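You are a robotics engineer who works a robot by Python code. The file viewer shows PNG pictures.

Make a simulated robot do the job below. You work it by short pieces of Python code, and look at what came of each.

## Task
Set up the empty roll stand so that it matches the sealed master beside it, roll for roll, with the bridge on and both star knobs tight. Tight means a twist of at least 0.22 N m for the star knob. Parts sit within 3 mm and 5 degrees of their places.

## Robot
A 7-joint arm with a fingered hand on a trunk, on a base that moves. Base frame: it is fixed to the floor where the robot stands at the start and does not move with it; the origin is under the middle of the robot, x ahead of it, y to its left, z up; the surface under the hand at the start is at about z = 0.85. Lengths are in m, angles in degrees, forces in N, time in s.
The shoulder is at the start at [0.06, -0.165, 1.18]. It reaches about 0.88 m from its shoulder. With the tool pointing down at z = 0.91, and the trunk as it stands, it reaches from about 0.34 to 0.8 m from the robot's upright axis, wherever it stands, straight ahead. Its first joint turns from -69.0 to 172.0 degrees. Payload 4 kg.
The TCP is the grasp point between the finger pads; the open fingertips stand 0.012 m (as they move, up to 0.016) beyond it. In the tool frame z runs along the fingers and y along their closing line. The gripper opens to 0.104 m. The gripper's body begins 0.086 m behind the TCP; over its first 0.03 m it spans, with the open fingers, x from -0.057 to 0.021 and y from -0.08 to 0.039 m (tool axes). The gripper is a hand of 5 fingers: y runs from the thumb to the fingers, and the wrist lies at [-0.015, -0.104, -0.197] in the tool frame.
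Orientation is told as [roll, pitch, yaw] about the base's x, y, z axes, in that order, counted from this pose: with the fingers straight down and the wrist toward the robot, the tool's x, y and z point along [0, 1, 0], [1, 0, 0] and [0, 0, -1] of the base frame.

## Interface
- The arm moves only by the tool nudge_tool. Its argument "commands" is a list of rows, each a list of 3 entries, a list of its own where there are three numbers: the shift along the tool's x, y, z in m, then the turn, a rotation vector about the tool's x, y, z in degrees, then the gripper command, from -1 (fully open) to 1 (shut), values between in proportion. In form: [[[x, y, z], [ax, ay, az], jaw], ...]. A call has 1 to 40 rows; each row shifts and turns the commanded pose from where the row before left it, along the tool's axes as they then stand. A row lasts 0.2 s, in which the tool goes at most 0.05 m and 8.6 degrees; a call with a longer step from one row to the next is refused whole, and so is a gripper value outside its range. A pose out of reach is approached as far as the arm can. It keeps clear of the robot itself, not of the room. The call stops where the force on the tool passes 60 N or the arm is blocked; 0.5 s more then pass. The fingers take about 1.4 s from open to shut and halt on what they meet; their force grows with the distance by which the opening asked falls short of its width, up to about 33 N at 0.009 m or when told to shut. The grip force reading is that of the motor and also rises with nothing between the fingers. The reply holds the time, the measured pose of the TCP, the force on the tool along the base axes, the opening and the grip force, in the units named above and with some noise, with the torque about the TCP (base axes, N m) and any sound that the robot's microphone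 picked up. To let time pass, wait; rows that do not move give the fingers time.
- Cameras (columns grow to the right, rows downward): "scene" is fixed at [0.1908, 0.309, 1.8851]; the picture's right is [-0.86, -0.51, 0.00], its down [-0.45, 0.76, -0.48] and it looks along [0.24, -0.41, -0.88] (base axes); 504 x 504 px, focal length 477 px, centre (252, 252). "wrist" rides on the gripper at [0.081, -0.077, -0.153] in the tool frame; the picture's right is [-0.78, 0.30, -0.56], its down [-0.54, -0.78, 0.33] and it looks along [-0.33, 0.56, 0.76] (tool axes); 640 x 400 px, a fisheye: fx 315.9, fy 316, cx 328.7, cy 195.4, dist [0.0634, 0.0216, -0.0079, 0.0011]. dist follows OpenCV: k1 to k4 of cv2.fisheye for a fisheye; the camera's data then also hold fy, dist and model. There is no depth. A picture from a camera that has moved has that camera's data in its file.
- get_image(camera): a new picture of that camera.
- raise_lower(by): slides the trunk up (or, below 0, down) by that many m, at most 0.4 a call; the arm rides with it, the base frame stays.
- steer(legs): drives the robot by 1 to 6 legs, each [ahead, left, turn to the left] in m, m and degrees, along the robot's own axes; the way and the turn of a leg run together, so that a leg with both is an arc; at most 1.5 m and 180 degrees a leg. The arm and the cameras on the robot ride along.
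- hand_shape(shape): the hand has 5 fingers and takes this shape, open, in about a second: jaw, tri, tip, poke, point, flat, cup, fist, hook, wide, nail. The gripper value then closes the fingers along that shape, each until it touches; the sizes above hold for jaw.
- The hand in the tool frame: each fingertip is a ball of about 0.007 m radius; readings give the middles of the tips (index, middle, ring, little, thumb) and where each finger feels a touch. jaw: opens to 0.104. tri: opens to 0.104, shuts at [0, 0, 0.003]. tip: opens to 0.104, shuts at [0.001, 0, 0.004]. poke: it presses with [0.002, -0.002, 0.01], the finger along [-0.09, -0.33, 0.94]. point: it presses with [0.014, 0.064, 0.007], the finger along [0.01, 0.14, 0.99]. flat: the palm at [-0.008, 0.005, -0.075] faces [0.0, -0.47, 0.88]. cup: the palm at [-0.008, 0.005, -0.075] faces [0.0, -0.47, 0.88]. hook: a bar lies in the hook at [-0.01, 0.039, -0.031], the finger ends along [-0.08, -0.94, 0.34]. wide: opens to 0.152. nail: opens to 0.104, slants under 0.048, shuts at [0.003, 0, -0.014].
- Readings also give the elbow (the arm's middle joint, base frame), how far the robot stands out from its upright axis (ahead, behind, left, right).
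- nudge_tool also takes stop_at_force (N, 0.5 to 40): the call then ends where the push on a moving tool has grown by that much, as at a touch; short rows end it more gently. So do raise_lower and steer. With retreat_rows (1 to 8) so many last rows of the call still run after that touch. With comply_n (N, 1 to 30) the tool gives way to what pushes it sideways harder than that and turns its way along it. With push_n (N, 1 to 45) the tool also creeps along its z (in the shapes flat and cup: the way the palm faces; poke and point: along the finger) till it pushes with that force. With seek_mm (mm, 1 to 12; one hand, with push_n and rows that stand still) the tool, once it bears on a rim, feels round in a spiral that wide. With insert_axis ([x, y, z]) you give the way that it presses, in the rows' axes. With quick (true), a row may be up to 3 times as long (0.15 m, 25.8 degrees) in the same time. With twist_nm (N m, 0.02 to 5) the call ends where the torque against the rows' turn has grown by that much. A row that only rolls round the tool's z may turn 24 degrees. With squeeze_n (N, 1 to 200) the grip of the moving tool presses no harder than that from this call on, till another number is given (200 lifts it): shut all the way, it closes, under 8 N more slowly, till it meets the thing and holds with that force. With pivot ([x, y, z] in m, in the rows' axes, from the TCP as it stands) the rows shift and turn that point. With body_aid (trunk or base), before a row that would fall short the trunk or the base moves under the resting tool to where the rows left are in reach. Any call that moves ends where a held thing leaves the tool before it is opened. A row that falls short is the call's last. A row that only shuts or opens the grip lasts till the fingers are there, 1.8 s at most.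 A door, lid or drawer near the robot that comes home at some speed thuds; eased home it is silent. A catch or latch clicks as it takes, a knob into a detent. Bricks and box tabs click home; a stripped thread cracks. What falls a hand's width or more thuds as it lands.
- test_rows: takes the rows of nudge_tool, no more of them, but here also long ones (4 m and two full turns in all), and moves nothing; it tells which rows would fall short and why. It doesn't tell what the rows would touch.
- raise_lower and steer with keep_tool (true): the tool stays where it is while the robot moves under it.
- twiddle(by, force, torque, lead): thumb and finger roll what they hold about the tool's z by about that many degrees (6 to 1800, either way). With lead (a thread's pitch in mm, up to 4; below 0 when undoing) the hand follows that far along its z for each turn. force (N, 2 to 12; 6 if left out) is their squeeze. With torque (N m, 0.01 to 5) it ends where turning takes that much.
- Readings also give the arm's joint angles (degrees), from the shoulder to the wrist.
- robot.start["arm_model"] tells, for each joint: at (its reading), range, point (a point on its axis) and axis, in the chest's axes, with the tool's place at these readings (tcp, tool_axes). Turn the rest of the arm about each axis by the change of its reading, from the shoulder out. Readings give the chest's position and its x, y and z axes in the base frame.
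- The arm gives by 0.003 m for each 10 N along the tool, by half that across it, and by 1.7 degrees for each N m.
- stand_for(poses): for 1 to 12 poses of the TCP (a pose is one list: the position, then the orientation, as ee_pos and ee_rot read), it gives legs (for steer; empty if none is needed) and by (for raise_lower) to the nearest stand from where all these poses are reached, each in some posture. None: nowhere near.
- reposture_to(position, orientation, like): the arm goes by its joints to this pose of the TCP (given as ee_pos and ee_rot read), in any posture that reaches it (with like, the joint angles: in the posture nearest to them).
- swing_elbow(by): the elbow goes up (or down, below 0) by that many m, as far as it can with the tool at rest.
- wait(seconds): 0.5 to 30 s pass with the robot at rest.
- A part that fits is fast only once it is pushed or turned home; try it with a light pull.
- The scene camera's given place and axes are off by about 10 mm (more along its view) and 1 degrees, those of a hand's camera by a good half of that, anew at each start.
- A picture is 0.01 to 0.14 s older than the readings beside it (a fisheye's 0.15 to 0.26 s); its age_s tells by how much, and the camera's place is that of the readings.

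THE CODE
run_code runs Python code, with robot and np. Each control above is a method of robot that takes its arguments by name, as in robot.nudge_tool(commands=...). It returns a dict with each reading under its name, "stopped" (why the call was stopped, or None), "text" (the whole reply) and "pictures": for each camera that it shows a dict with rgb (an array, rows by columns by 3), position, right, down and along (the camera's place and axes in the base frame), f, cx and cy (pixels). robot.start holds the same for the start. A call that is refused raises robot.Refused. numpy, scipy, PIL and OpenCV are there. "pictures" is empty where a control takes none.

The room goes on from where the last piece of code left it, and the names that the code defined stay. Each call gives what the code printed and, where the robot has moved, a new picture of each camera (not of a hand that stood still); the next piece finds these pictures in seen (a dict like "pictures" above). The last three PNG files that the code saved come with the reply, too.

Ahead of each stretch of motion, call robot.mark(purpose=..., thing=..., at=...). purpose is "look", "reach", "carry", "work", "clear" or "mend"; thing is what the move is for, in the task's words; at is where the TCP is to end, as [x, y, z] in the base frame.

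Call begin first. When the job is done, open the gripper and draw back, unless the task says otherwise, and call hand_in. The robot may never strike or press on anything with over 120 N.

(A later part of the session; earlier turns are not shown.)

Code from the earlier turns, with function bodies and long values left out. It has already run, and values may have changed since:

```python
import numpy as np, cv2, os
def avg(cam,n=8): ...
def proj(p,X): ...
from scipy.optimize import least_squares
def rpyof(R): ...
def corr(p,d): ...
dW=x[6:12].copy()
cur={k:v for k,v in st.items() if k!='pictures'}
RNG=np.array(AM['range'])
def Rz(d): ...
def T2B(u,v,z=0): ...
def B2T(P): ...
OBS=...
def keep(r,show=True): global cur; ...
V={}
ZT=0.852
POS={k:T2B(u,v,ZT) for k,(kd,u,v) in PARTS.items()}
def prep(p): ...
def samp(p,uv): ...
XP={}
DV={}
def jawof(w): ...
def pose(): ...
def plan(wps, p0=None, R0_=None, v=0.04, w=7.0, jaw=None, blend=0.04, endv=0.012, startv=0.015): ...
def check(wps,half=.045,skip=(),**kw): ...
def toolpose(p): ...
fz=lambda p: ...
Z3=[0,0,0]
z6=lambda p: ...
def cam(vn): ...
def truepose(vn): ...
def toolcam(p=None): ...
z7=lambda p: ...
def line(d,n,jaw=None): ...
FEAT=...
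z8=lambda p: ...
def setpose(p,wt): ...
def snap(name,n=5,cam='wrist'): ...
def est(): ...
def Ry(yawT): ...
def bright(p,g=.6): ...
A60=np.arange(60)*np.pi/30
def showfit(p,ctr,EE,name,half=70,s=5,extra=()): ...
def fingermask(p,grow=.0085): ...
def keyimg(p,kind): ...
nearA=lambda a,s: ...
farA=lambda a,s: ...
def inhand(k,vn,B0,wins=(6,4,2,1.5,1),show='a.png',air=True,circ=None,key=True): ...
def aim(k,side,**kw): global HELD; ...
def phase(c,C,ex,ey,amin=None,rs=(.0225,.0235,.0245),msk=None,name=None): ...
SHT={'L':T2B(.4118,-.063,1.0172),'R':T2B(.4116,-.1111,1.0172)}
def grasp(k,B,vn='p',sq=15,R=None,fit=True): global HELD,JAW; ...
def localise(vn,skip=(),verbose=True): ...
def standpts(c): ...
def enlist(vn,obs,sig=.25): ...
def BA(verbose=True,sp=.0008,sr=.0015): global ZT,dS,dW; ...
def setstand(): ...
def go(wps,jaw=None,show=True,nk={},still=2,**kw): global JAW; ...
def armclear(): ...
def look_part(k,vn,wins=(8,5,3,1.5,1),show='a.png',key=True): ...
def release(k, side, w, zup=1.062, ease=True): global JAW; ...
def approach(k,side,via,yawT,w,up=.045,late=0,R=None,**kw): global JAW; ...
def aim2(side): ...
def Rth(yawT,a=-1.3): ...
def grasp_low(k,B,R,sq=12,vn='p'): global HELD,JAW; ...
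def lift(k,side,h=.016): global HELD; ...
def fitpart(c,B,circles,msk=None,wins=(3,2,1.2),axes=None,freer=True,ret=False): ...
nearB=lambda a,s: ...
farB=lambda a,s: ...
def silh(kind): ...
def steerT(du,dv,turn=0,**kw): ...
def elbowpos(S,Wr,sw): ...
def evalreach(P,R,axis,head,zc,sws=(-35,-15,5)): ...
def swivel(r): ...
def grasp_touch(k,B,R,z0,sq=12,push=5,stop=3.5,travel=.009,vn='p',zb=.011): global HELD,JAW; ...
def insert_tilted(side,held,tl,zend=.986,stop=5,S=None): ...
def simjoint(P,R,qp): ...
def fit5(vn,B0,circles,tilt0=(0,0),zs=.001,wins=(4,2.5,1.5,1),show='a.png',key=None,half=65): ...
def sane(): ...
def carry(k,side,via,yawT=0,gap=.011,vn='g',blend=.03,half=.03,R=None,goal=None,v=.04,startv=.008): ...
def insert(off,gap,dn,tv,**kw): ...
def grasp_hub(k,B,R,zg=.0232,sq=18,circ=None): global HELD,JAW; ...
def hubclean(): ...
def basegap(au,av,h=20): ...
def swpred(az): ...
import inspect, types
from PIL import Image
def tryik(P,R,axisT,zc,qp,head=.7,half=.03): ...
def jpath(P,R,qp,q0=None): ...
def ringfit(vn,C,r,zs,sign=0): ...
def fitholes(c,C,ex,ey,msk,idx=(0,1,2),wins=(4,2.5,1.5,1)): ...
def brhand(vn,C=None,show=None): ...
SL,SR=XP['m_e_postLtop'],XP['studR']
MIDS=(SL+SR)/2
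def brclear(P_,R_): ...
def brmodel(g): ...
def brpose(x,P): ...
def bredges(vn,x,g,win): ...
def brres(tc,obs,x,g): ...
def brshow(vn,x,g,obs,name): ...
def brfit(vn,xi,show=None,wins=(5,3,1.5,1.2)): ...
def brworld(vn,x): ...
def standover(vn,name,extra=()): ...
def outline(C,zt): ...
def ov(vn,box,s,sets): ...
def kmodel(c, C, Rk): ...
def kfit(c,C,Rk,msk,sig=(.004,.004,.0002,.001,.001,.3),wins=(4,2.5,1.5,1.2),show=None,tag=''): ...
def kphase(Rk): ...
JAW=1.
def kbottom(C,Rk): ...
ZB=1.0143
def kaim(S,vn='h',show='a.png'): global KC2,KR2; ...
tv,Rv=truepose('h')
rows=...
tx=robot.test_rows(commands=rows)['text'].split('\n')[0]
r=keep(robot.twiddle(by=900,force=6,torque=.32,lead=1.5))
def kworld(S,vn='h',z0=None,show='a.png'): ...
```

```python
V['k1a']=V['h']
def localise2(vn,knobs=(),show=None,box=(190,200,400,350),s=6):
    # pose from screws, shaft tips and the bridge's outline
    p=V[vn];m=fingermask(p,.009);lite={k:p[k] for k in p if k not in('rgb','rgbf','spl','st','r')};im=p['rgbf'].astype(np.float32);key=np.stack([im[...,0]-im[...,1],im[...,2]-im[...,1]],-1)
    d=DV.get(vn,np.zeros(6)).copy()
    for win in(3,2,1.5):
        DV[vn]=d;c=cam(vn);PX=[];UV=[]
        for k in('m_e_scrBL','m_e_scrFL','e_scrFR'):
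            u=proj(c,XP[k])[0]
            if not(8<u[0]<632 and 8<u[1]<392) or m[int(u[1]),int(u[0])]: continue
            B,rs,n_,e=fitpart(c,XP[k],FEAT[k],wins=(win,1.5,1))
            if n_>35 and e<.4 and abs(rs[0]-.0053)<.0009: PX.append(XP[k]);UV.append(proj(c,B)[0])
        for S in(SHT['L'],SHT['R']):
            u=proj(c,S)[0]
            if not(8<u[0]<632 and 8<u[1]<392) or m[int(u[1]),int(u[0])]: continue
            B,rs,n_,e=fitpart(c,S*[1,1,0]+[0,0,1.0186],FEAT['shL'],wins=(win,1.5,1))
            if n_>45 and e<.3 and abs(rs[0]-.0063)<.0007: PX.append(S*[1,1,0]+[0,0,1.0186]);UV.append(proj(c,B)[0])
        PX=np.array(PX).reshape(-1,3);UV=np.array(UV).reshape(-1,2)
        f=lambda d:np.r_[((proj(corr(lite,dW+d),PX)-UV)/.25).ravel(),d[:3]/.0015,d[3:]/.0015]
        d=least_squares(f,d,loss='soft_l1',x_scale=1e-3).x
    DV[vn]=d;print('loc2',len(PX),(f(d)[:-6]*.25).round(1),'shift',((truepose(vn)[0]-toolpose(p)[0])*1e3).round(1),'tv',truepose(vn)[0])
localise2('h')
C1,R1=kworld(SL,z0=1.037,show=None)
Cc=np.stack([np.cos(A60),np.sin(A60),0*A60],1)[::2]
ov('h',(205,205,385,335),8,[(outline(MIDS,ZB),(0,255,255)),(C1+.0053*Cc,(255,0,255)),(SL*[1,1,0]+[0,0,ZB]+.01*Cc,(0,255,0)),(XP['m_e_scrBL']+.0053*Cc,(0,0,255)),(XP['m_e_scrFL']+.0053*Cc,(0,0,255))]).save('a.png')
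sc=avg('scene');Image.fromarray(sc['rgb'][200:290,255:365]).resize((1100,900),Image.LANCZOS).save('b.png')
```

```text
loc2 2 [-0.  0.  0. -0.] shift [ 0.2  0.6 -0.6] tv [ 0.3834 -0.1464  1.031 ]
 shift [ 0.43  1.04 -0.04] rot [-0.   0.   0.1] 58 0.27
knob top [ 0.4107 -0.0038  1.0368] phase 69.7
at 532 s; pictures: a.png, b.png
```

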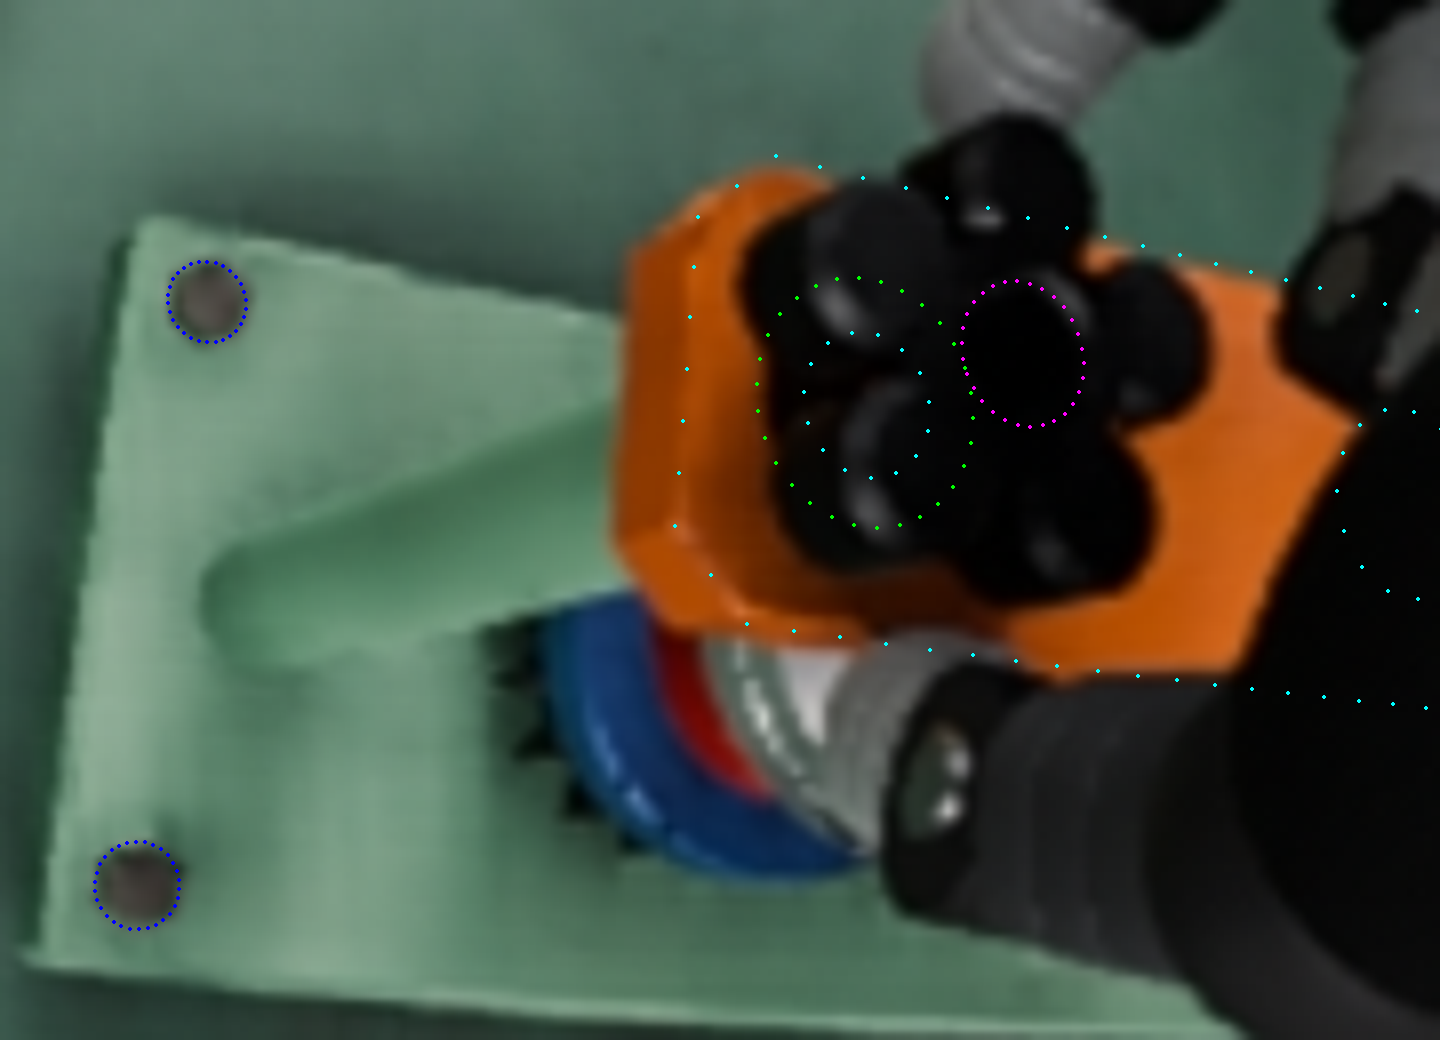

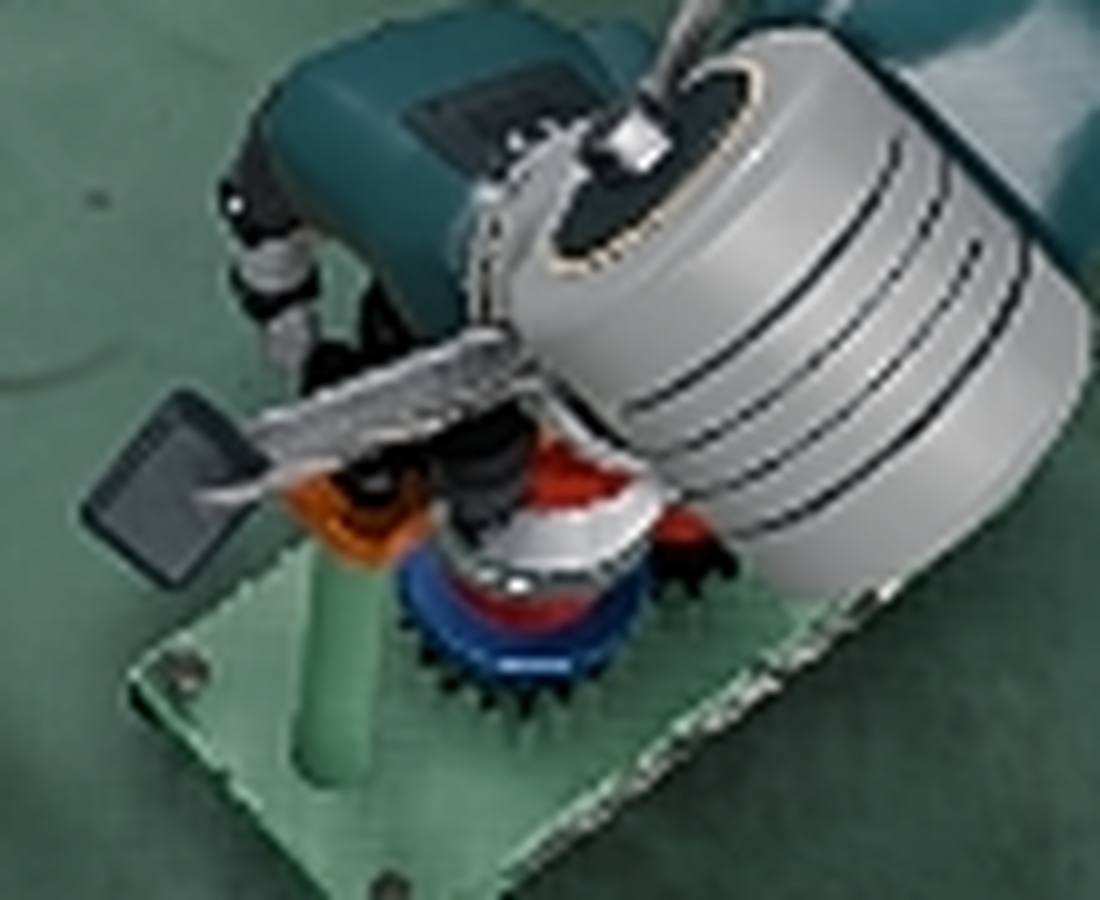

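```python
tv,Rv=truepose('h');sh=Rv.T@(SL*[1,1,0]+[0,0,1.0345]-tv)-[0,.0005,0];print(sh)
JAW=jawof(.046)
r=keep(robot.nudge_tool(commands=[[Z3,Z3,JAW],[[float(a) for a in sh],Z3,JAW]]));print(r['fingertips'],r.get('touch'))
r=keep(robot.twiddle(by=540,force=6,torque=.32,lead=1.5));print(r['text'])
snap('h');localise2('h');C1,R1=kworld(SL,z0=1.036)
```

```text
[ 0.0021  0.0001 -0.0035]
t 532.9 stop None pos [0.3844, -0.1446, 1.0354] rot [-0.1, -0.3, -38.2] F [-0.2, -0.1, -0.1] M [0.01, -0.01, 0.0] w 0.0457 g 0.0 
   q [72.6, 27.4, -86.0, 117.3, 42.6, -114.9, 119.9] elbowT [ 0.393 -0.287  1.222] base [-0.0891, -0.1098, 0.7] chest [-0.0887, -0.1134, 1.3107]
[[0.0002, 0.0297, 0.0041], [-0.0084, -0.0041, -0.0468], [-0.0246, -0.0062, -0.0553], [-0.0358, -0.009, -0.0615], [-0.0009, -0.0308, 0.0027]] None
t 593.5 stop the twist at the wrist rose to the torque asked for pos [0.3858, -0.1387, 1.0351] rot [-0.3, -0.5, 111.4] F [-0.5, -0.3, -0.1] M [0.01, -0.04, 0.0] w 0.0599 g 0.0 
   q [79.7, 41.5, -89.1, 95.8, 115.0, -65.5, -64.8] elbowT [ 0.388 -0.371  1.262] base [-0.0891, -0.1098, 0.7] chest [-0.0889, -0.1147, 1.3107]
clock: 593.5
ee_pos: [0.3858, -0.1387, 1.0351]
ee_rot: [-0.3, -0.5, 111.4]
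wrist_force: [-0.5, -0.3, -0.1]
mean force: [-0.09, 0.86, 0.01]
wrist_torque: [0.01, -0.04, 0.0]
gripper_width: 0.0599
grasp_force: 0.0
shape: tip
fingertips: [[0.0004, 0.0373, 0.0042], [-0.0084, -0.0041, -0.0468], [-0.0246, -0.0062, -0.0553], [-0.0372, -0.0084, -0.0617], [-0.0002, -0.0388, 0.0019]]
joint angles: [79.7, 41.5, -89.1, 95.8, 115.0, -65.5, -64.8]
elbow: [0.2376, -0.4811, 1.2616]
trunk travel left (down, up): [-0.806, 0.104]
robot x, y, heading: [-0.0891, -0.1098, 0.7]
stands out: [0.587, 0.24, 0.24, 0.446]
chest position: [-0.0889, -0.1147, 1.3107]
chest axes: [[0.9999, 0.0165, -0.0028], [-0.0165, 0.9999, 0.0024], [0.0028, -0.0023, 1.0]]
stops so far: 1
fingers rolled: 371.0
strokes: 11
stopped: the twist at the wrist rose to the torque asked for
loc2 4 [ 0.3  0.3 -0.1 -0.  -0.2 -0.1  0.1  0. ] shift [-1.   2.4 -1.9] tv [ 0.3848 -0.136   1.0329]
 shift [-1.67 -1.18 -0.39] rot [ 0.  -0.  -0.1] 61 0.26
knob top [ 0.4107 -0.0065  1.0373] phase 32.4
at 594 s; pictures: scene, wrist, a.png
```

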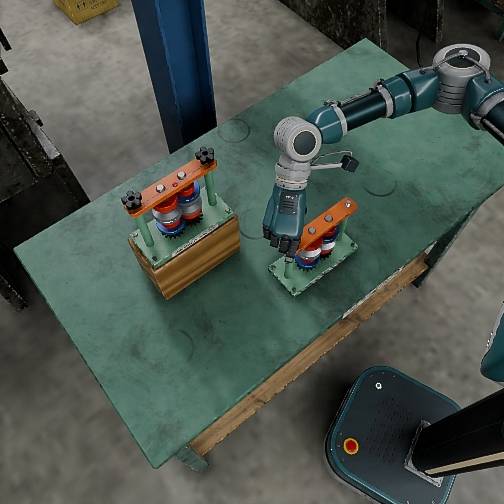

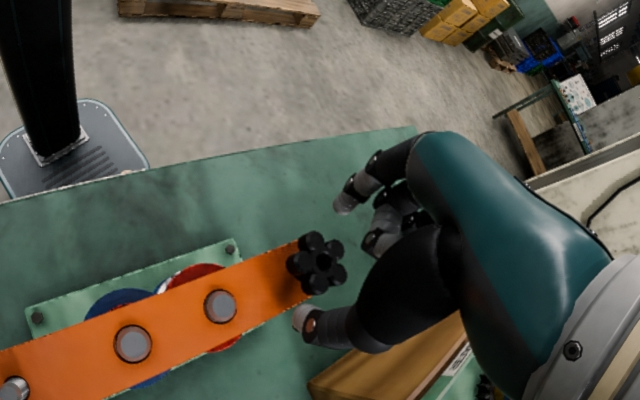

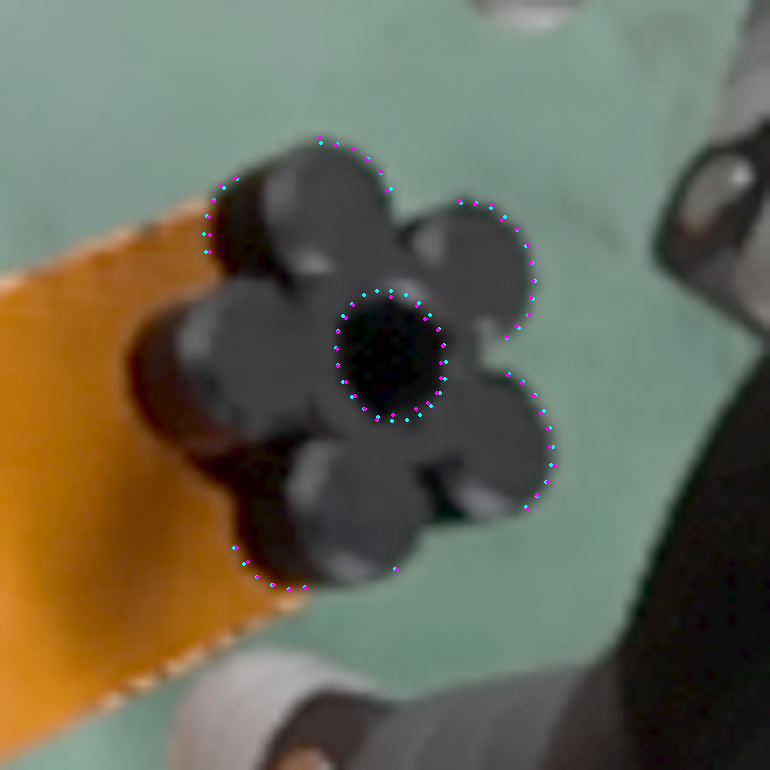

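```python
V['k1b']=V['h'];tv,Rv=truepose('h');ph0=kphase(R1);Rg=Ry(ph0+108)
G=SL*[1,1,0]+[0,0,1.0335]+Rg@[0,-.001,0];print((Rv.T@(G-tv)*1e3).round(1))
robot.mark(purpose='work',thing='star knob on the left stud: check that it is tight',at=[float(a) for a in G])
JAW=jawof(.056);rows,_=plan([(G,Rg)],p0=tv,R0_=Rv,v=.01,w=5,endv=.005,startv=.006);print(len(rows))
r=keep(robot.nudge_tool(commands=rows+[[Z3,Z3,JAW]],stop_at_force=6));print(r.get('touch'))
if r['stopped'] is None:
    JAW=1.;r=keep(robot.nudge_tool(commands=[[Z3,Z3,1.]]*4,squeeze_n=24));print(r['fingertips'],r.get('touch'),r.get('mean force'))
    snap('h');localise2('h');C1,R1=kworld(SL,z0=1.036)
```

```text
[ 2.8 -9.5 -0.7]
3
t 594.8 stop None pos [0.3862, -0.1487, 1.0342] rot [-0.2, -0.2, 120.5] F [1.1, -0.2, 0.5] M [0.02, -0.02, 0.0] w 0.055 g 0.2 
   q [79.4, 40.0, -88.0, 92.3, 117.2, -72.6, -74.1] elbowT [ 0.388 -0.363  1.262] base [-0.0891, -0.1098, 0.7] chest [-0.0889, -0.1147, 1.3107]
None
t 597.3 stop None pos [0.3878, -0.1485, 1.0345] rot [-0.1, -0.2, 120.3] F [2.0, -1.4, 0.5] M [-0.02, 0.0, -0.03] w 0.0266 g 24.0 
   q [79.4, 40.0, -88.0, 92.2, 117.1, -72.6, -74.1] elbowT [ 0.388 -0.363  1.262] base [-0.0891, -0.1098, 0.7] chest [-0.087, -0.1139, 1.3105]
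[[-0.0002, 0.0208, 0.0027], [-0.009, -0.0034, -0.0541], [-0.0254, -0.0068, -0.0622], [-0.0364, -0.008, -0.0686], [-0.0004, -0.0204, 0.0042]] [[0.0003, 0.0183, 0.0029], None, None, None, [-0.0002, -0.015, 0.0031]] [0.26, -0.3, 0.18]
loc2 3 [ 0.1 -0.1 -0.2 -0.9  0.1  0.8] shift [-1.4  1.2 -0.5] tv [ 0.3863 -0.1474  1.0343]
 shift [-0.03 -0.49  0.02] rot [0.  0.  0.1] 52 0.32
knob top [ 0.4118 -0.005   1.0358] phase 32.3
at 597 s; pictures: scene, wrist, a.png
```

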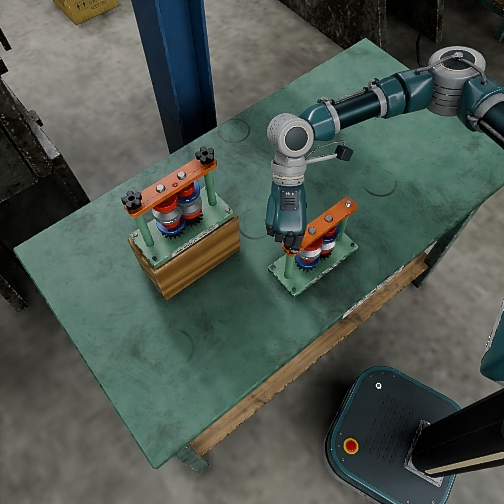

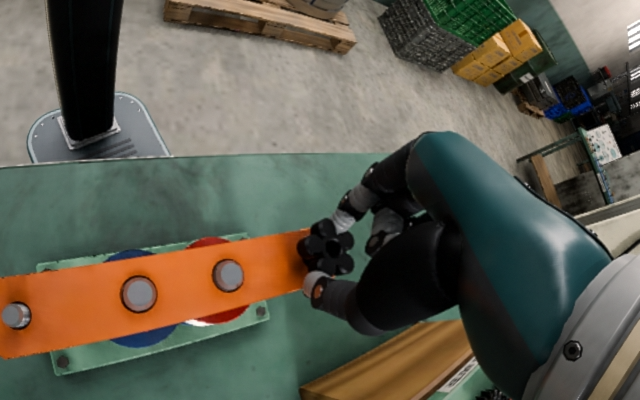

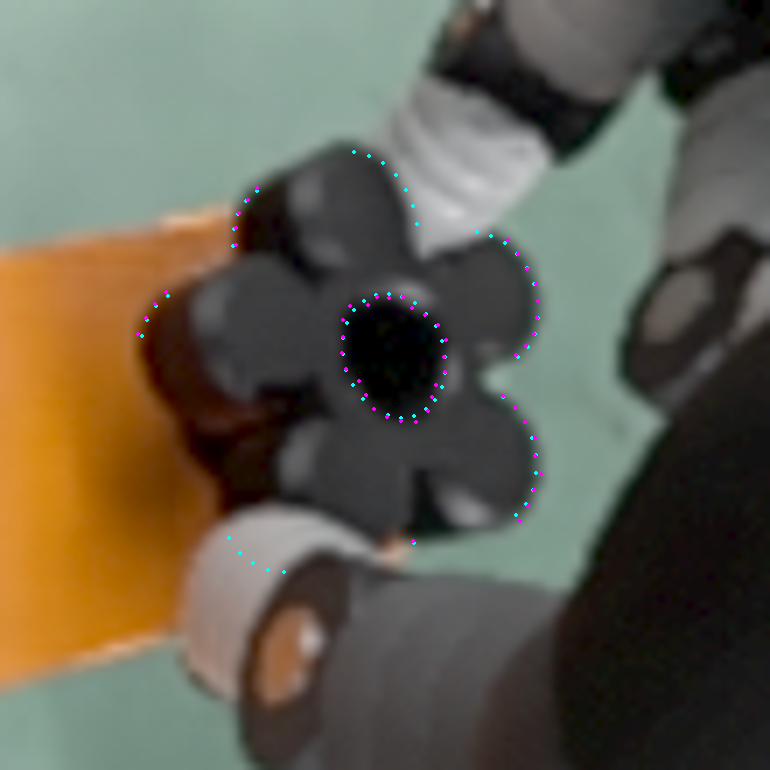

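```python
r=keep(robot.nudge_tool(commands=[[Z3,[0,0,1.5],JAW]]*20,twist_nm=.27));print(r['fingertips'],r.get('touch'))
snap('h');localise2('h');C1,R1=kworld(SL,z0=1.036);print(V['h'].get('r',{}).get('wrist_torque') if isinstance(V['h'].get('r'),dict) else '')
```

```text
t 600.7 stop stopped in row 11: the torque grew by the amount asked; the commanded pose is now the measured one pos [0.3845, -0.1493, 1.0339] rot [0.2, -0.2, 106.5] F [-1.5, -1.8, 1.7] M [0.0, 0.02, 0.21] w 0.0264 g 24.1 
   q [80.2, 44.1, -89.6, 98.2, 113.7, -63.2, -60.1] elbowT [ 0.382 -0.387  1.265] base [-0.0891, -0.1098, 0.7] chest [-0.088, -0.1142, 1.3096]
[[0.0018, 0.02, 0.0031], [-0.0094, -0.0018, -0.0593], [-0.0246, -0.0049, -0.0643], [-0.0376, -0.0064, -0.0701], [-0.0018, -0.0197, 0.0031]] [[0.0007, 0.0169, 0.0033], None, None, None, [-0.0025, -0.0149, 0.0031]]
loc2 1 [ 0. -0.] shift [-0.3  2.   0.9] tv [ 0.3842 -0.1475  1.0352]
 shift [-0.12 -1.59  0.21] rot [ 0.  -0.   0.1] 49 0.32
knob top [ 0.4123 -0.006   1.038 ] phase 32.6
None
at 601 s; pictures: scene, wrist, a.png
```

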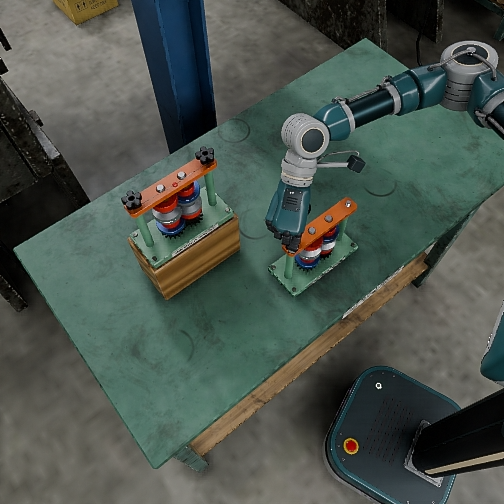

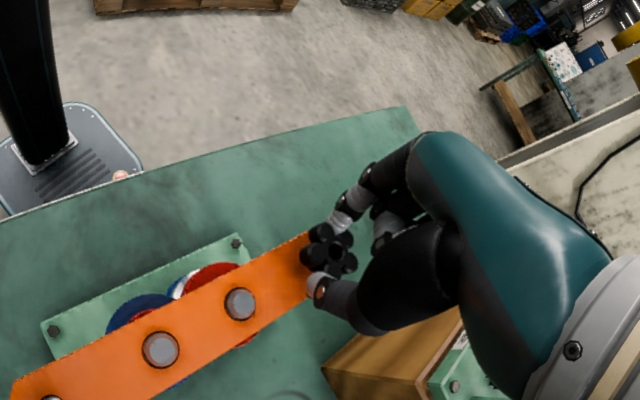

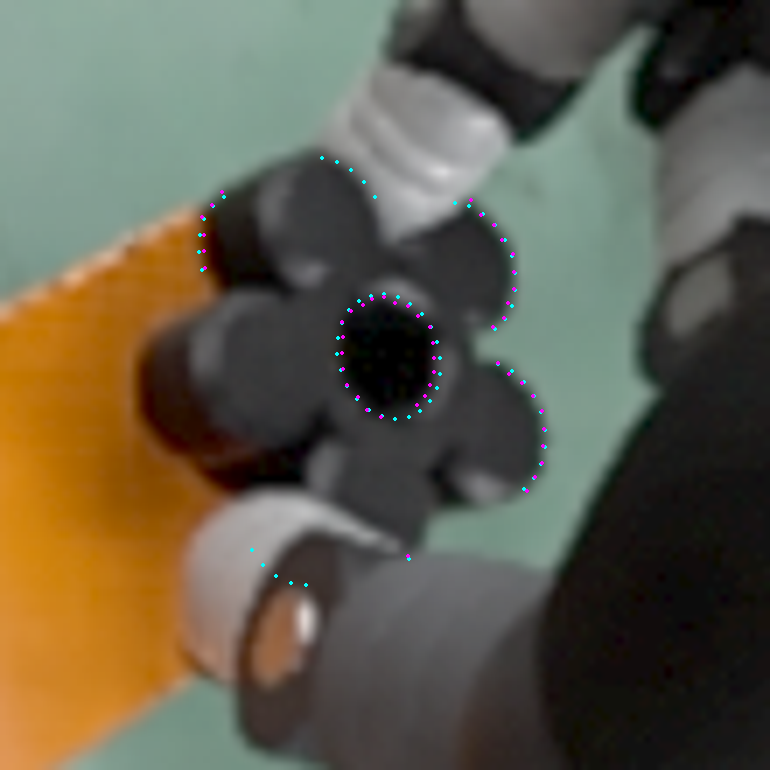

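```python
r=keep(robot.nudge_tool(commands=[[Z3,[0,0,1.],JAW]]*7+[[Z3,Z3,JAW]]*2,twist_nm=.14));print(r['fingertips'],r.get('touch'),[l for l in r['text'].split('\n') if 'sound' in l or 'hear' in l])
snap('h');localise2('h');C1,R1=kworld(SL,z0=1.036);print(V['h']['r'].keys())
```

```text
t 603.2 stop stopped in row 7: the torque grew by the amount asked; the commanded pose is now the measured one pos [0.3811, -0.1487, 1.0347] rot [0.8, -0.4, 101.5] F [-2.5, -0.4, 1.0] M [-0.01, 0.02, 0.24] w 0.0227 g 24.1 
   q [80.0, 45.6, -89.8, 100.5, 111.9, -60.3, -54.5] elbowT [ 0.381 -0.391  1.267] base [-0.089, -0.1098, 0.7] chest [-0.0882, -0.1141, 1.3096]
[[0.0007, 0.0177, 0.0027], [-0.0094, -0.0018, -0.0593], [-0.0246, -0.0049, -0.0643], [-0.0376, -0.0064, -0.0701], [0.0012, -0.0161, 0.0019]] [[-0.0002, 0.0156, 0.0035], None, None, None, [0.0012, -0.0115, 0.0022]] []
loc2 4 [ 0.3  0.6 -0.  -0.1  0.1  0.1 -0.2 -0.2] shift [-1.1  2.3 -1.3] tv [ 0.3797 -0.1463  1.0329]
 shift [-1.11 -0.11  0.38] rot [0.  0.  0.3] 46 0.26
knob top [ 0.4106 -0.0053  1.0359] phase 32.1
dict_keys(['stopped', 'text', 'taken'])
at 603 s; pictures: scene, wrist, a.png
```

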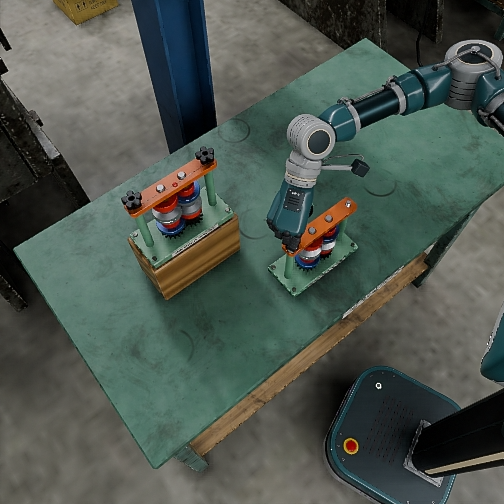

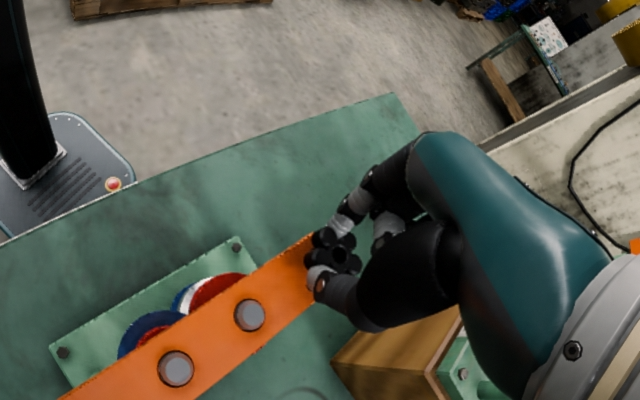

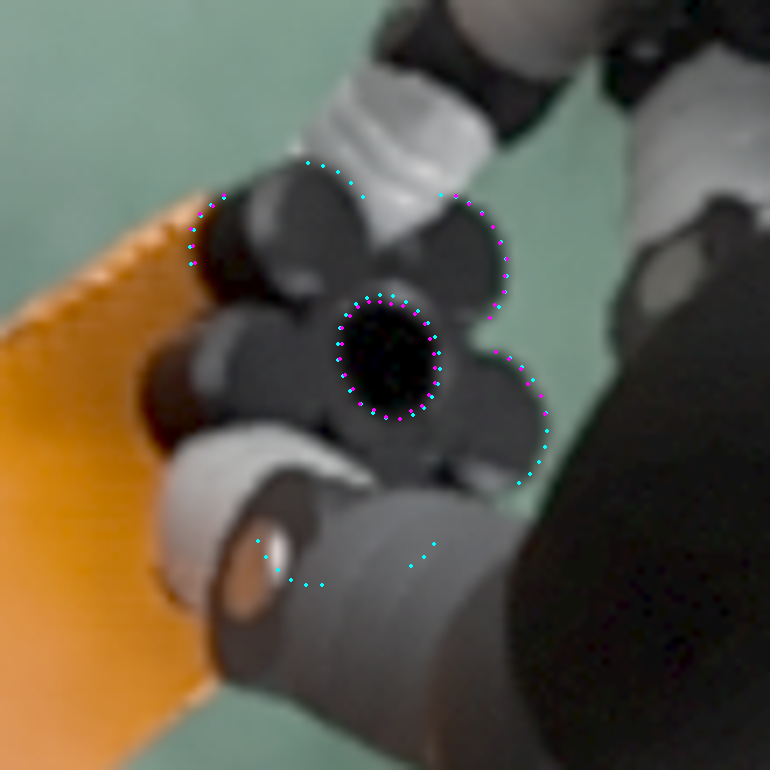

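```python
OBS['knobL']=((.393,-.023,1.0),(.43,.014,1.037))
t,R_=pose();JAW=jawof(.056)
robot.mark(purpose='clear',thing='star knob on the left stud',at=[float(t[0]),float(t[1]),1.068])
r=keep(robot.nudge_tool(commands=[[Z3,Z3,JAW]]));print(r.get('touch'));snap('h');localise2('h');C1,R1=kworld(SL,z0=1.036,show=None)
t,R_=pose()
wps=[(t*[1,1,0]+[0,0,1.07],R_),(T2B(.49,-.17,1.07),Ry(70)),(T2B(.68,-.305,.96),Ry(3)),(POS['knob2']+[0,0,.0195+.04],Ry(-4))]
rows,poses=plan(wps,blend=.025);ax=cur['robot x, y, heading'];zc=cur['chest position'][2]
for P_,R2 in poses[1::3]+[(POS['knob2']+[0,0,.0195],Ry(-4))]: print(B2T(P_).round(3),round(rpyof(R2)[2]+20),evalreach(P_,R2,ax[:2],ax[2],zc,sws=(-30,-5)))
tx=robot.test_rows(commands=rows+line([0,0,.04],2))['text'].split('\n')[0];print(len(rows),tx)
if tx.startswith('every') and not r.get('touch'):
    robot.mark(purpose='reach',thing='star knob for the right stud',at=[float(a) for a in POS['knob2']+[0,0,.0195]])
    r=go(wps,blend=.025);print(armclear());snap('p')
    Ck,Rk=kfit(cam('p'),POS['knob2']+[0,0,.022],Rz(32-20),fingermask(V['p'],.007),wins=(6,4,2.5,1.5,1.2),show='c.png');print(B2T(Ck),kphase(Rk))
```

```text
t 604.9 stop None pos [0.3823, -0.1498, 1.0328] rot [0.5, -0.4, 100.8] F [-0.3, 0.3, 0.2] M [0.02, -0.03, 0.01] w 0.0556 g 0.0 
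   q [80.0, 45.8, -89.8, 100.8, 111.6, -59.9, -54.0] elbowT [ 0.381 -0.396  1.264] base [-0.0891, -0.1098, 0.7] chest [-0.0876, -0.1138, 1.3096]
None
loc2 4 [ 0.   0.2 -0.1 -0.  -0.1 -0.1  0.1  0. ] shift [-1.7  3.1 -1.1] tv [ 0.3809 -0.1465  1.032 ]
 shift [-1.46 -0.87  0.16] rot [0.  0.  0.2] 60 0.3
knob top [ 0.4108 -0.0061  1.0364] phase 33.0
[ 0.413 -0.014  1.068] 120 (np.float64(0.45), [('knobL', 0.02, 'hand'), ('knobL', 0.02, 'hand')])
[ 0.444 -0.077  1.07 ] 100 (np.float64(0.424), [('knobL', 0.025, 'hand'), ('knobL', 0.025, 'hand')])
[ 0.476 -0.141  1.07 ] 79 (np.float64(0.409), [('stand', 0.047, 'hand'), ('stand', 0.047, 'hand')])
[ 0.522 -0.192  1.052] 59 (np.float64(0.421), [('stand', 0.076, 'hand'), ('stand', 0.076, 'hand')])
[ 0.579 -0.233  1.018] 39 (np.float64(0.455), [('stand', 0.125, 'cam'), ('stand', 0.125, 'cam')])
[ 0.637 -0.274  0.985] 18 (np.float64(0.498), [('stand', 0.131, 'cam'), ('stand', 0.131, 'cam')])
[ 0.693 -0.309  0.939] 0 (np.float64(0.556), [('stand', 0.162, 'fore'), ('stand', 0.173, 'cam')])
[ 0.711 -0.314  0.869] -4 (np.float64(0.596), [('stand', 0.136, 'fore'), ('stand', 0.151, 'fore')])
22 every row is in reach
t 610.1 stop None pos [0.5575, -0.5395, 0.9104] rot [-0.2, -0.2, -24.1] F [-0.4, 0.2, 0.0] M [-0.02, 0.0, -0.01] w 0.0556 g 0.1 
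   q [71.5, 57.3, -96.5, 67.8, 54.2, -39.7, 58.2] elbowT [ 0.339 -0.458  1.244] base [-0.0891, -0.1098, 0.7] chest [-0.0886, -0.1155, 1.3063]
('stand', (0.174, 'fore'))
 shift [-1.72  0.09  0.1 ] rot [-0.   0.   0.7] 73 0.23
[ 0.7092 -0.315   0.8717] 32.71946656375468
at 610 s; pictures: scene, wrist, c.png
```

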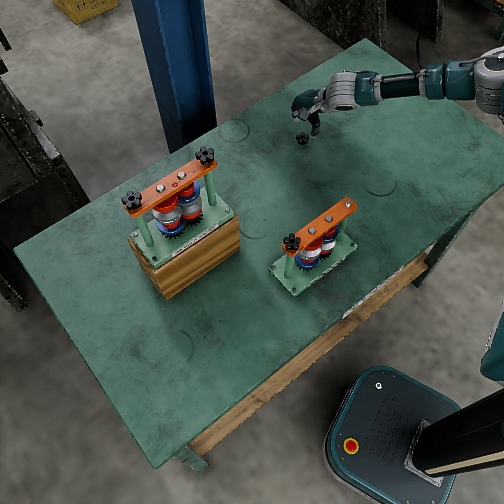

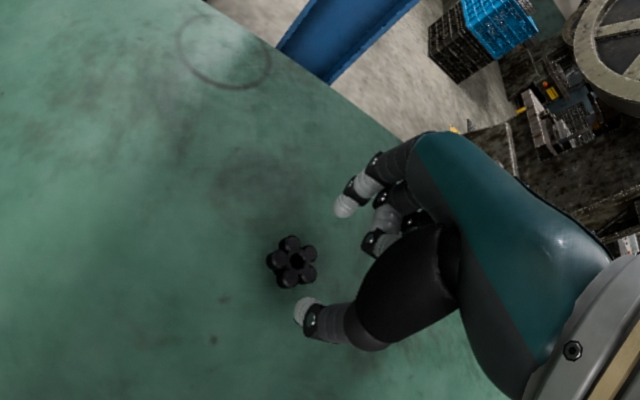

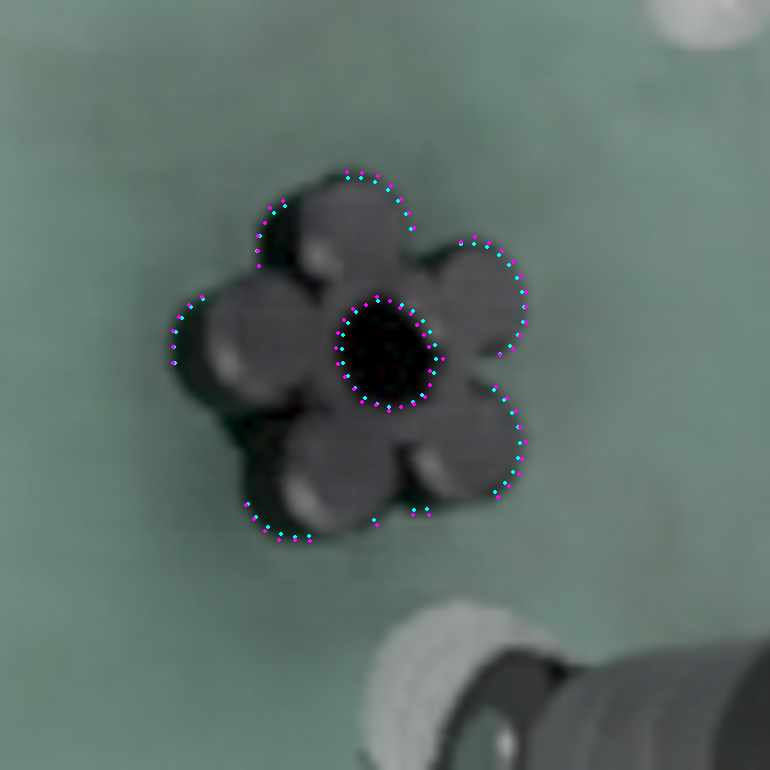

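```python
ky=kphase(Rk)-36;R=Ry(ky);t,R_=toolpose(V['p']);G=Ck*[1,1,0]+[0,0,ZT+.0195]+R@[0,-.0003,0]
rows,_=plan([(G,R)],p0=t,R0_=R_,v=.022,endv=.005);JAW=1.
r=keep(robot.nudge_tool(commands=rows+[[Z3,Z3,1.0]]*5,squeeze_n=10));print(r['fingertips'],r.get('touch'));snap('g')
tg,Rg=toolpose(V['g']);KC=np.array([0,0,(tg[2]+G[2])/2-ZT-.022]);KR=Rg.T@Rk
KC,KR=kfit(toolcam(V['g']),KC,KR,fingermask(V['g'],.007),show='c.png');print(KC)
tch=r.get('touch') or [None]*5
if tch[0] and tch[4] and r['grasp_force']>8:
    robot.mark(purpose='carry',thing='star knob onto the right stud',at=[float(a) for a in SR+[0,0,.015]])
    r=keep(robot.nudge_tool(commands=line([0,0,-.004],1)+line([0,0,-.014],2)+[[Z3,Z3,JAW]]*2));print(r['fingertips'],r.get('touch'));snap('g')
    KC1,KR1=kfit(toolcam(V['g']),KC,KR,fingermask(V['g'],.007),sig=(.003,.003,.0001,.05,.05,.2),show='b.png');print(KC1,KR1[:,2])
    tch=r.get('touch') or [None]*5
    if tch[0] and tch[4] and np.linalg.norm(KC1-KC)<.003:
        Rg=Ry(130);goal=SR+[0,0,.007]-Rg@kbottom(KC,KR)-[-.001,.002,-.001]
        wps=[(T2B(.685,-.305,.95),Ry(5)),(T2B(.50,-.21,1.068),Ry(90)),(goal+[0,0,.015],Rg),(goal,Rg)]
        kw=dict(blend=.025,startv=.008,endv=.005,v=.035)
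        if check(wps,half=.025,skip=('stacks','plate'),**kw):
            r=go(wps,**kw);print(r['fingertips'],r.get('touch'),cur["joints allow a turn about the tool's z of"]);snap('h');localise2('h');A=kaim(SR)
```

```text
t 614.0 stop None pos [0.5602, -0.5379, 0.8695] rot [0.1, 0.3, -23.6] F [-0.4, -0.7, -0.7] M [0.06, 0.02, -0.02] w 0.0279 g 10.1 
   q [67.1, 53.8, -96.1, 61.6, 54.3, -35.0, 57.7] elbowT [ 0.345 -0.442  1.223] base [-0.0891, -0.1098, 0.7] chest [-0.0885, -0.1154, 1.3063]
[[-0.0005, 0.0193, 0.0041], [-0.0079, -0.0028, -0.058], [-0.0249, -0.0056, -0.0647], [-0.0364, -0.0055, -0.0698], [-0.0001, -0.0229, 0.0025]] [[0.0002, 0.0157, 0.0047], None, None, None, [-0.0002, -0.018, 0.0033]]
 shift [-0.46  0.03  0.27] rot [-0.  -0.   0.5] 49 0.49
[-0.0002 -0.0004 -0.0025]
t 615.1 stop None pos [0.5578, -0.539, 0.8882] rot [0.1, 0.2, -23.6] F [-0.2, 0.1, -0.8] M [0.04, 0.04, -0.04] w 0.0279 g 9.8 
   q [68.6, 55.6, -95.4, 64.5, 54.6, -37.2, 57.0] elbowT [ 0.345 -0.45   1.231] base [-0.0891, -0.1098, 0.7] chest [-0.0885, -0.1155, 1.3063]
[[-0.0005, 0.0193, 0.0041], [-0.0079, -0.0028, -0.058], [-0.0249, -0.0056, -0.0647], [-0.0364, -0.0055, -0.0698], [-0.0001, -0.0229, 0.0025]] [[0.0006, 0.0159, 0.0047], None, None, None, [-0.0006, -0.0185, 0.0032]]
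 shift [0.04 0.06 0.04] rot [-2.4 -0.8  0.2] 54 0.3
[-0.0002 -0.0004 -0.0025] [ 0.0284 -0.0414 -0.9987]
24 rows; clear ('stand', (0.014, 'hand')) ; every row is in reach
t 620.5 stop None pos [0.3292, -0.302, 1.0512] rot [0.0, 0.1, 110.1] F [-0.7, 0.0, -0.4] M [0.01, 0.0, 0.01] w 0.0279 g 9.9 
   q [80.0, 67.7, -87.7, 106.8, 120.1, -73.6, -77.0] elbowT [ 0.31  -0.502  1.285] base [-0.0891, -0.1098, 0.7] chest [-0.0897, -0.1156, 1.3085]
[[-0.0005, 0.0193, 0.0041], [-0.0079, -0.0028, -0.058], [-0.0249, -0.0056, -0.0647], [-0.0364, -0.0055, -0.0698], [-0.0001, -0.0229, 0.0025]] [[-0.0006, 0.0164, 0.0039], None, None, None, [-0.0001, -0.0178, 0.0027]] [200.0, -130.0]
loc2 1 [ 0. -0.] shift [-2.   3.4  1.5] tv [ 0.3275 -0.2981  1.0522]
 shift [ 0.1  -0.11  0.04] rot [-0.  -0.  -0.2] 57 0.44
kb [-0.3 -0.1 19.5] gap 7.7 off [-0.5 -1.   0. ] tilt [  0.02   0.04 110.14] tv [ 0.3275 -0.2981  1.0522]
at 621 s; pictures: scene, wrist, c.png, b.png, a.png
```

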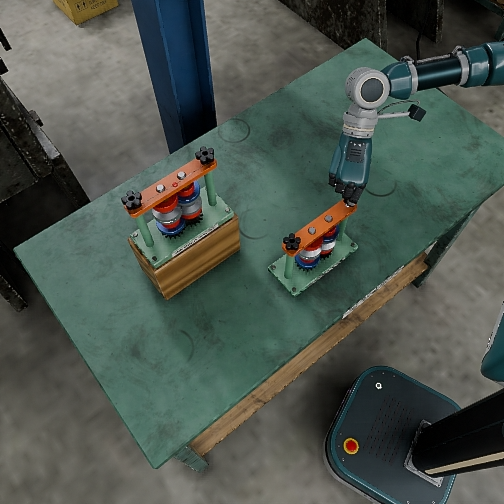

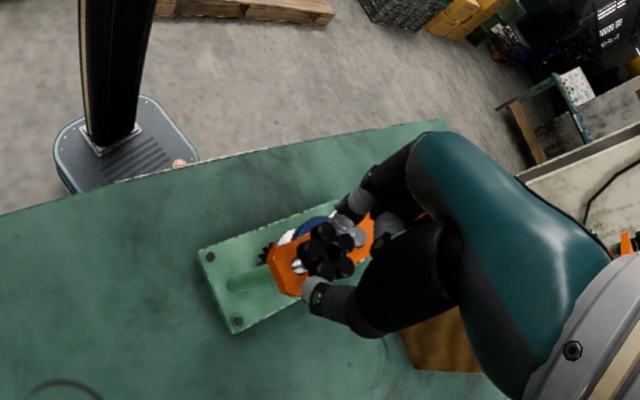

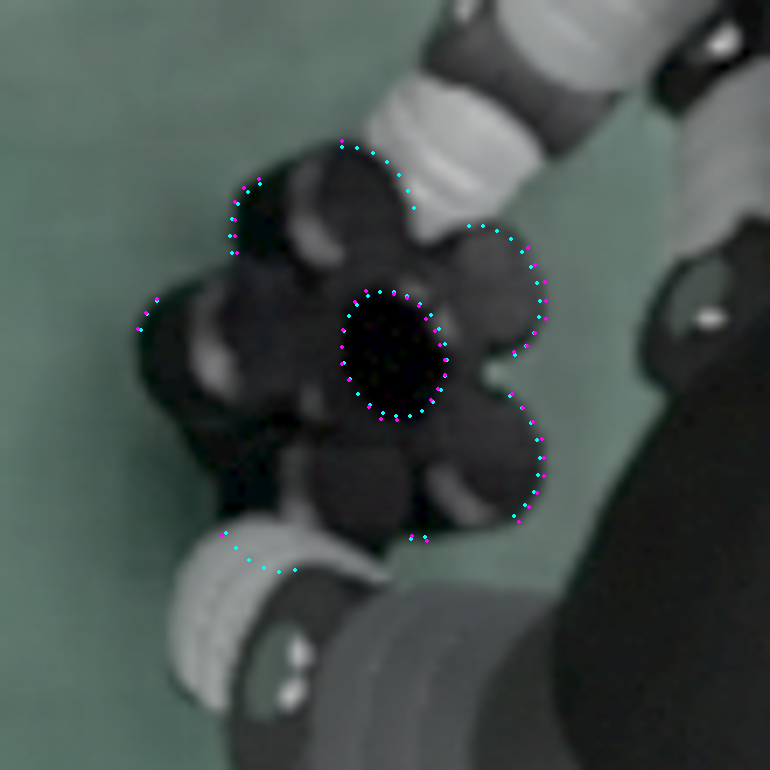

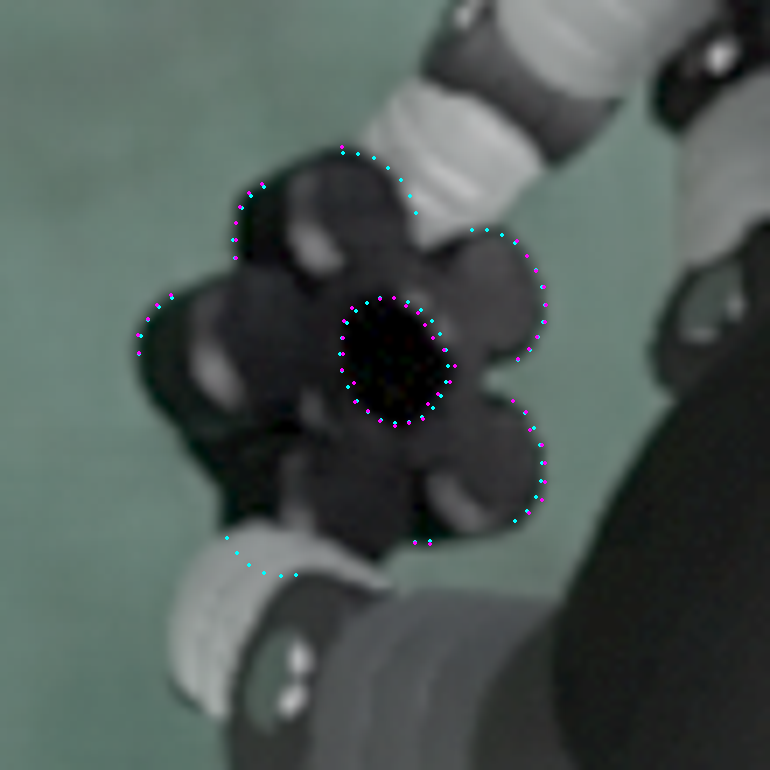

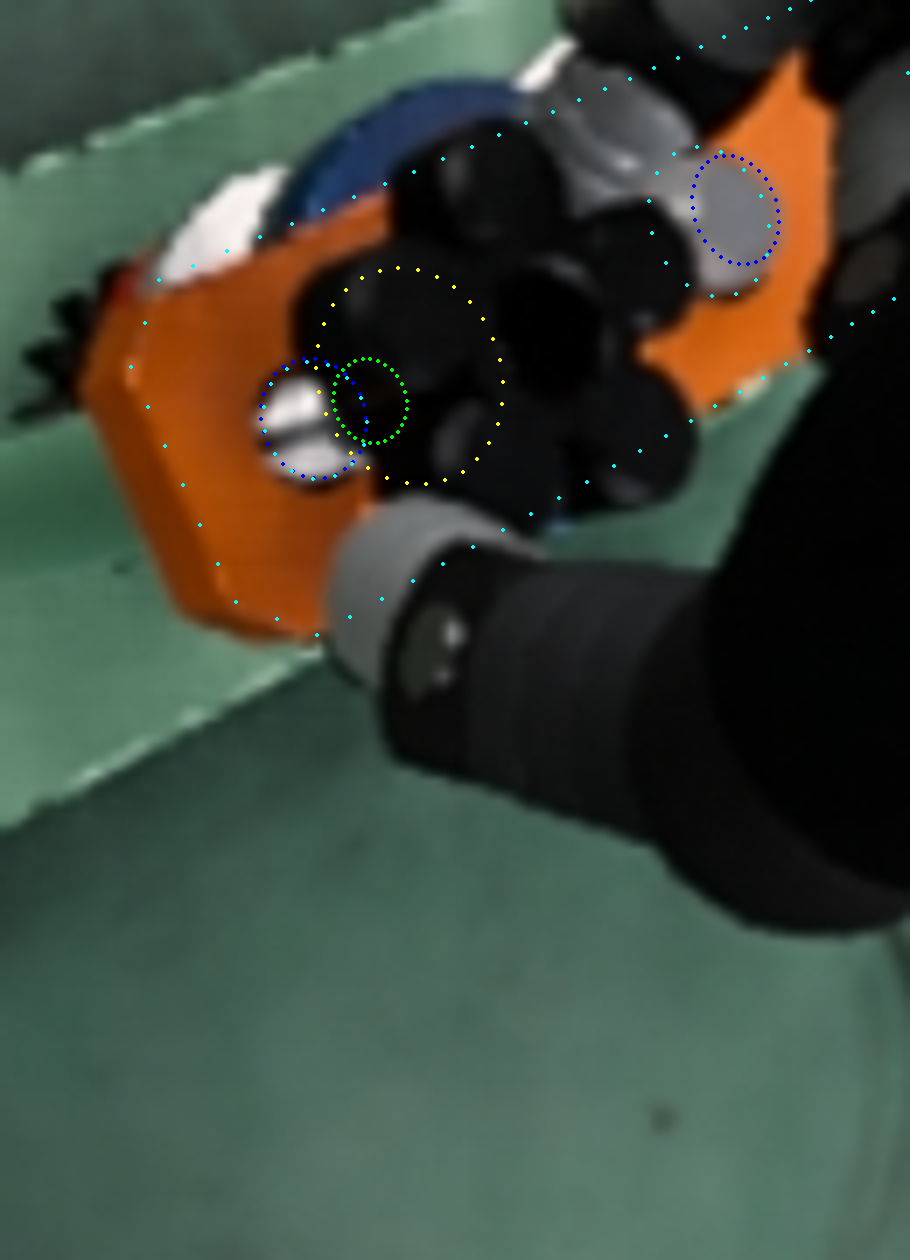

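```python
XP['e_scrBR']=T2B(.4484,-.1811,.8705);FEAT['e_scrBR']=FEAT['e_scrFR']
src=inspect.getsource(localise2).replace("('m_e_scrBL','m_e_scrFL','e_scrFR')","('m_e_scrBL','m_e_scrFL','e_scrFR','e_scrBR')").replace("for win in(3,2,1.5)","for win in(4,3,2,1.5)").replace("d[:3]/.0015","(d[:3]-d0)/.0012").replace("    d=DV.get(vn,np.zeros(6)).copy()","    d0=np.zeros(3);d=DV.get(vn,np.zeros(6)).copy()")
exec(src)
localise2('h');A=kaim(SR)
for vn in('k1b',):
    c=cam(vn);B,rs,n_,e=fitpart(c,XP['e_scrBR'],FEAT['e_scrFR'],wins=(3,2,1.5,1));print(B2T(B),rs,n_,e)
    B,rs,n_,e=fitpart(c,SR,[(.004,0,'all',-1)],wins=(3,2,1.5,1));print('stud',B2T(B),rs,n_,e)
```

```text
loc2 2 [ 0.   0.   0.  -0.1] shift [-2.   3.8  0.3] tv [ 0.3275 -0.2976  1.0511]
 shift [ 0.1  -0.11  0.04] rot [-0.  -0.  -0.2] 57 0.44
kb [-0.3 -0.1 19.5] gap 6.6 off [-0.4 -1.4  0. ] tilt [  0.03   0.06 110.14] tv [ 0.3275 -0.2976  1.0511]
[ 0.4484 -0.1811  0.8705] [0.0054] 0 9
stud [ 0.4109 -0.1672  1.025 ] [0.0041] 20 0.08658647348222136
at 621 s; pictures: a.png
```

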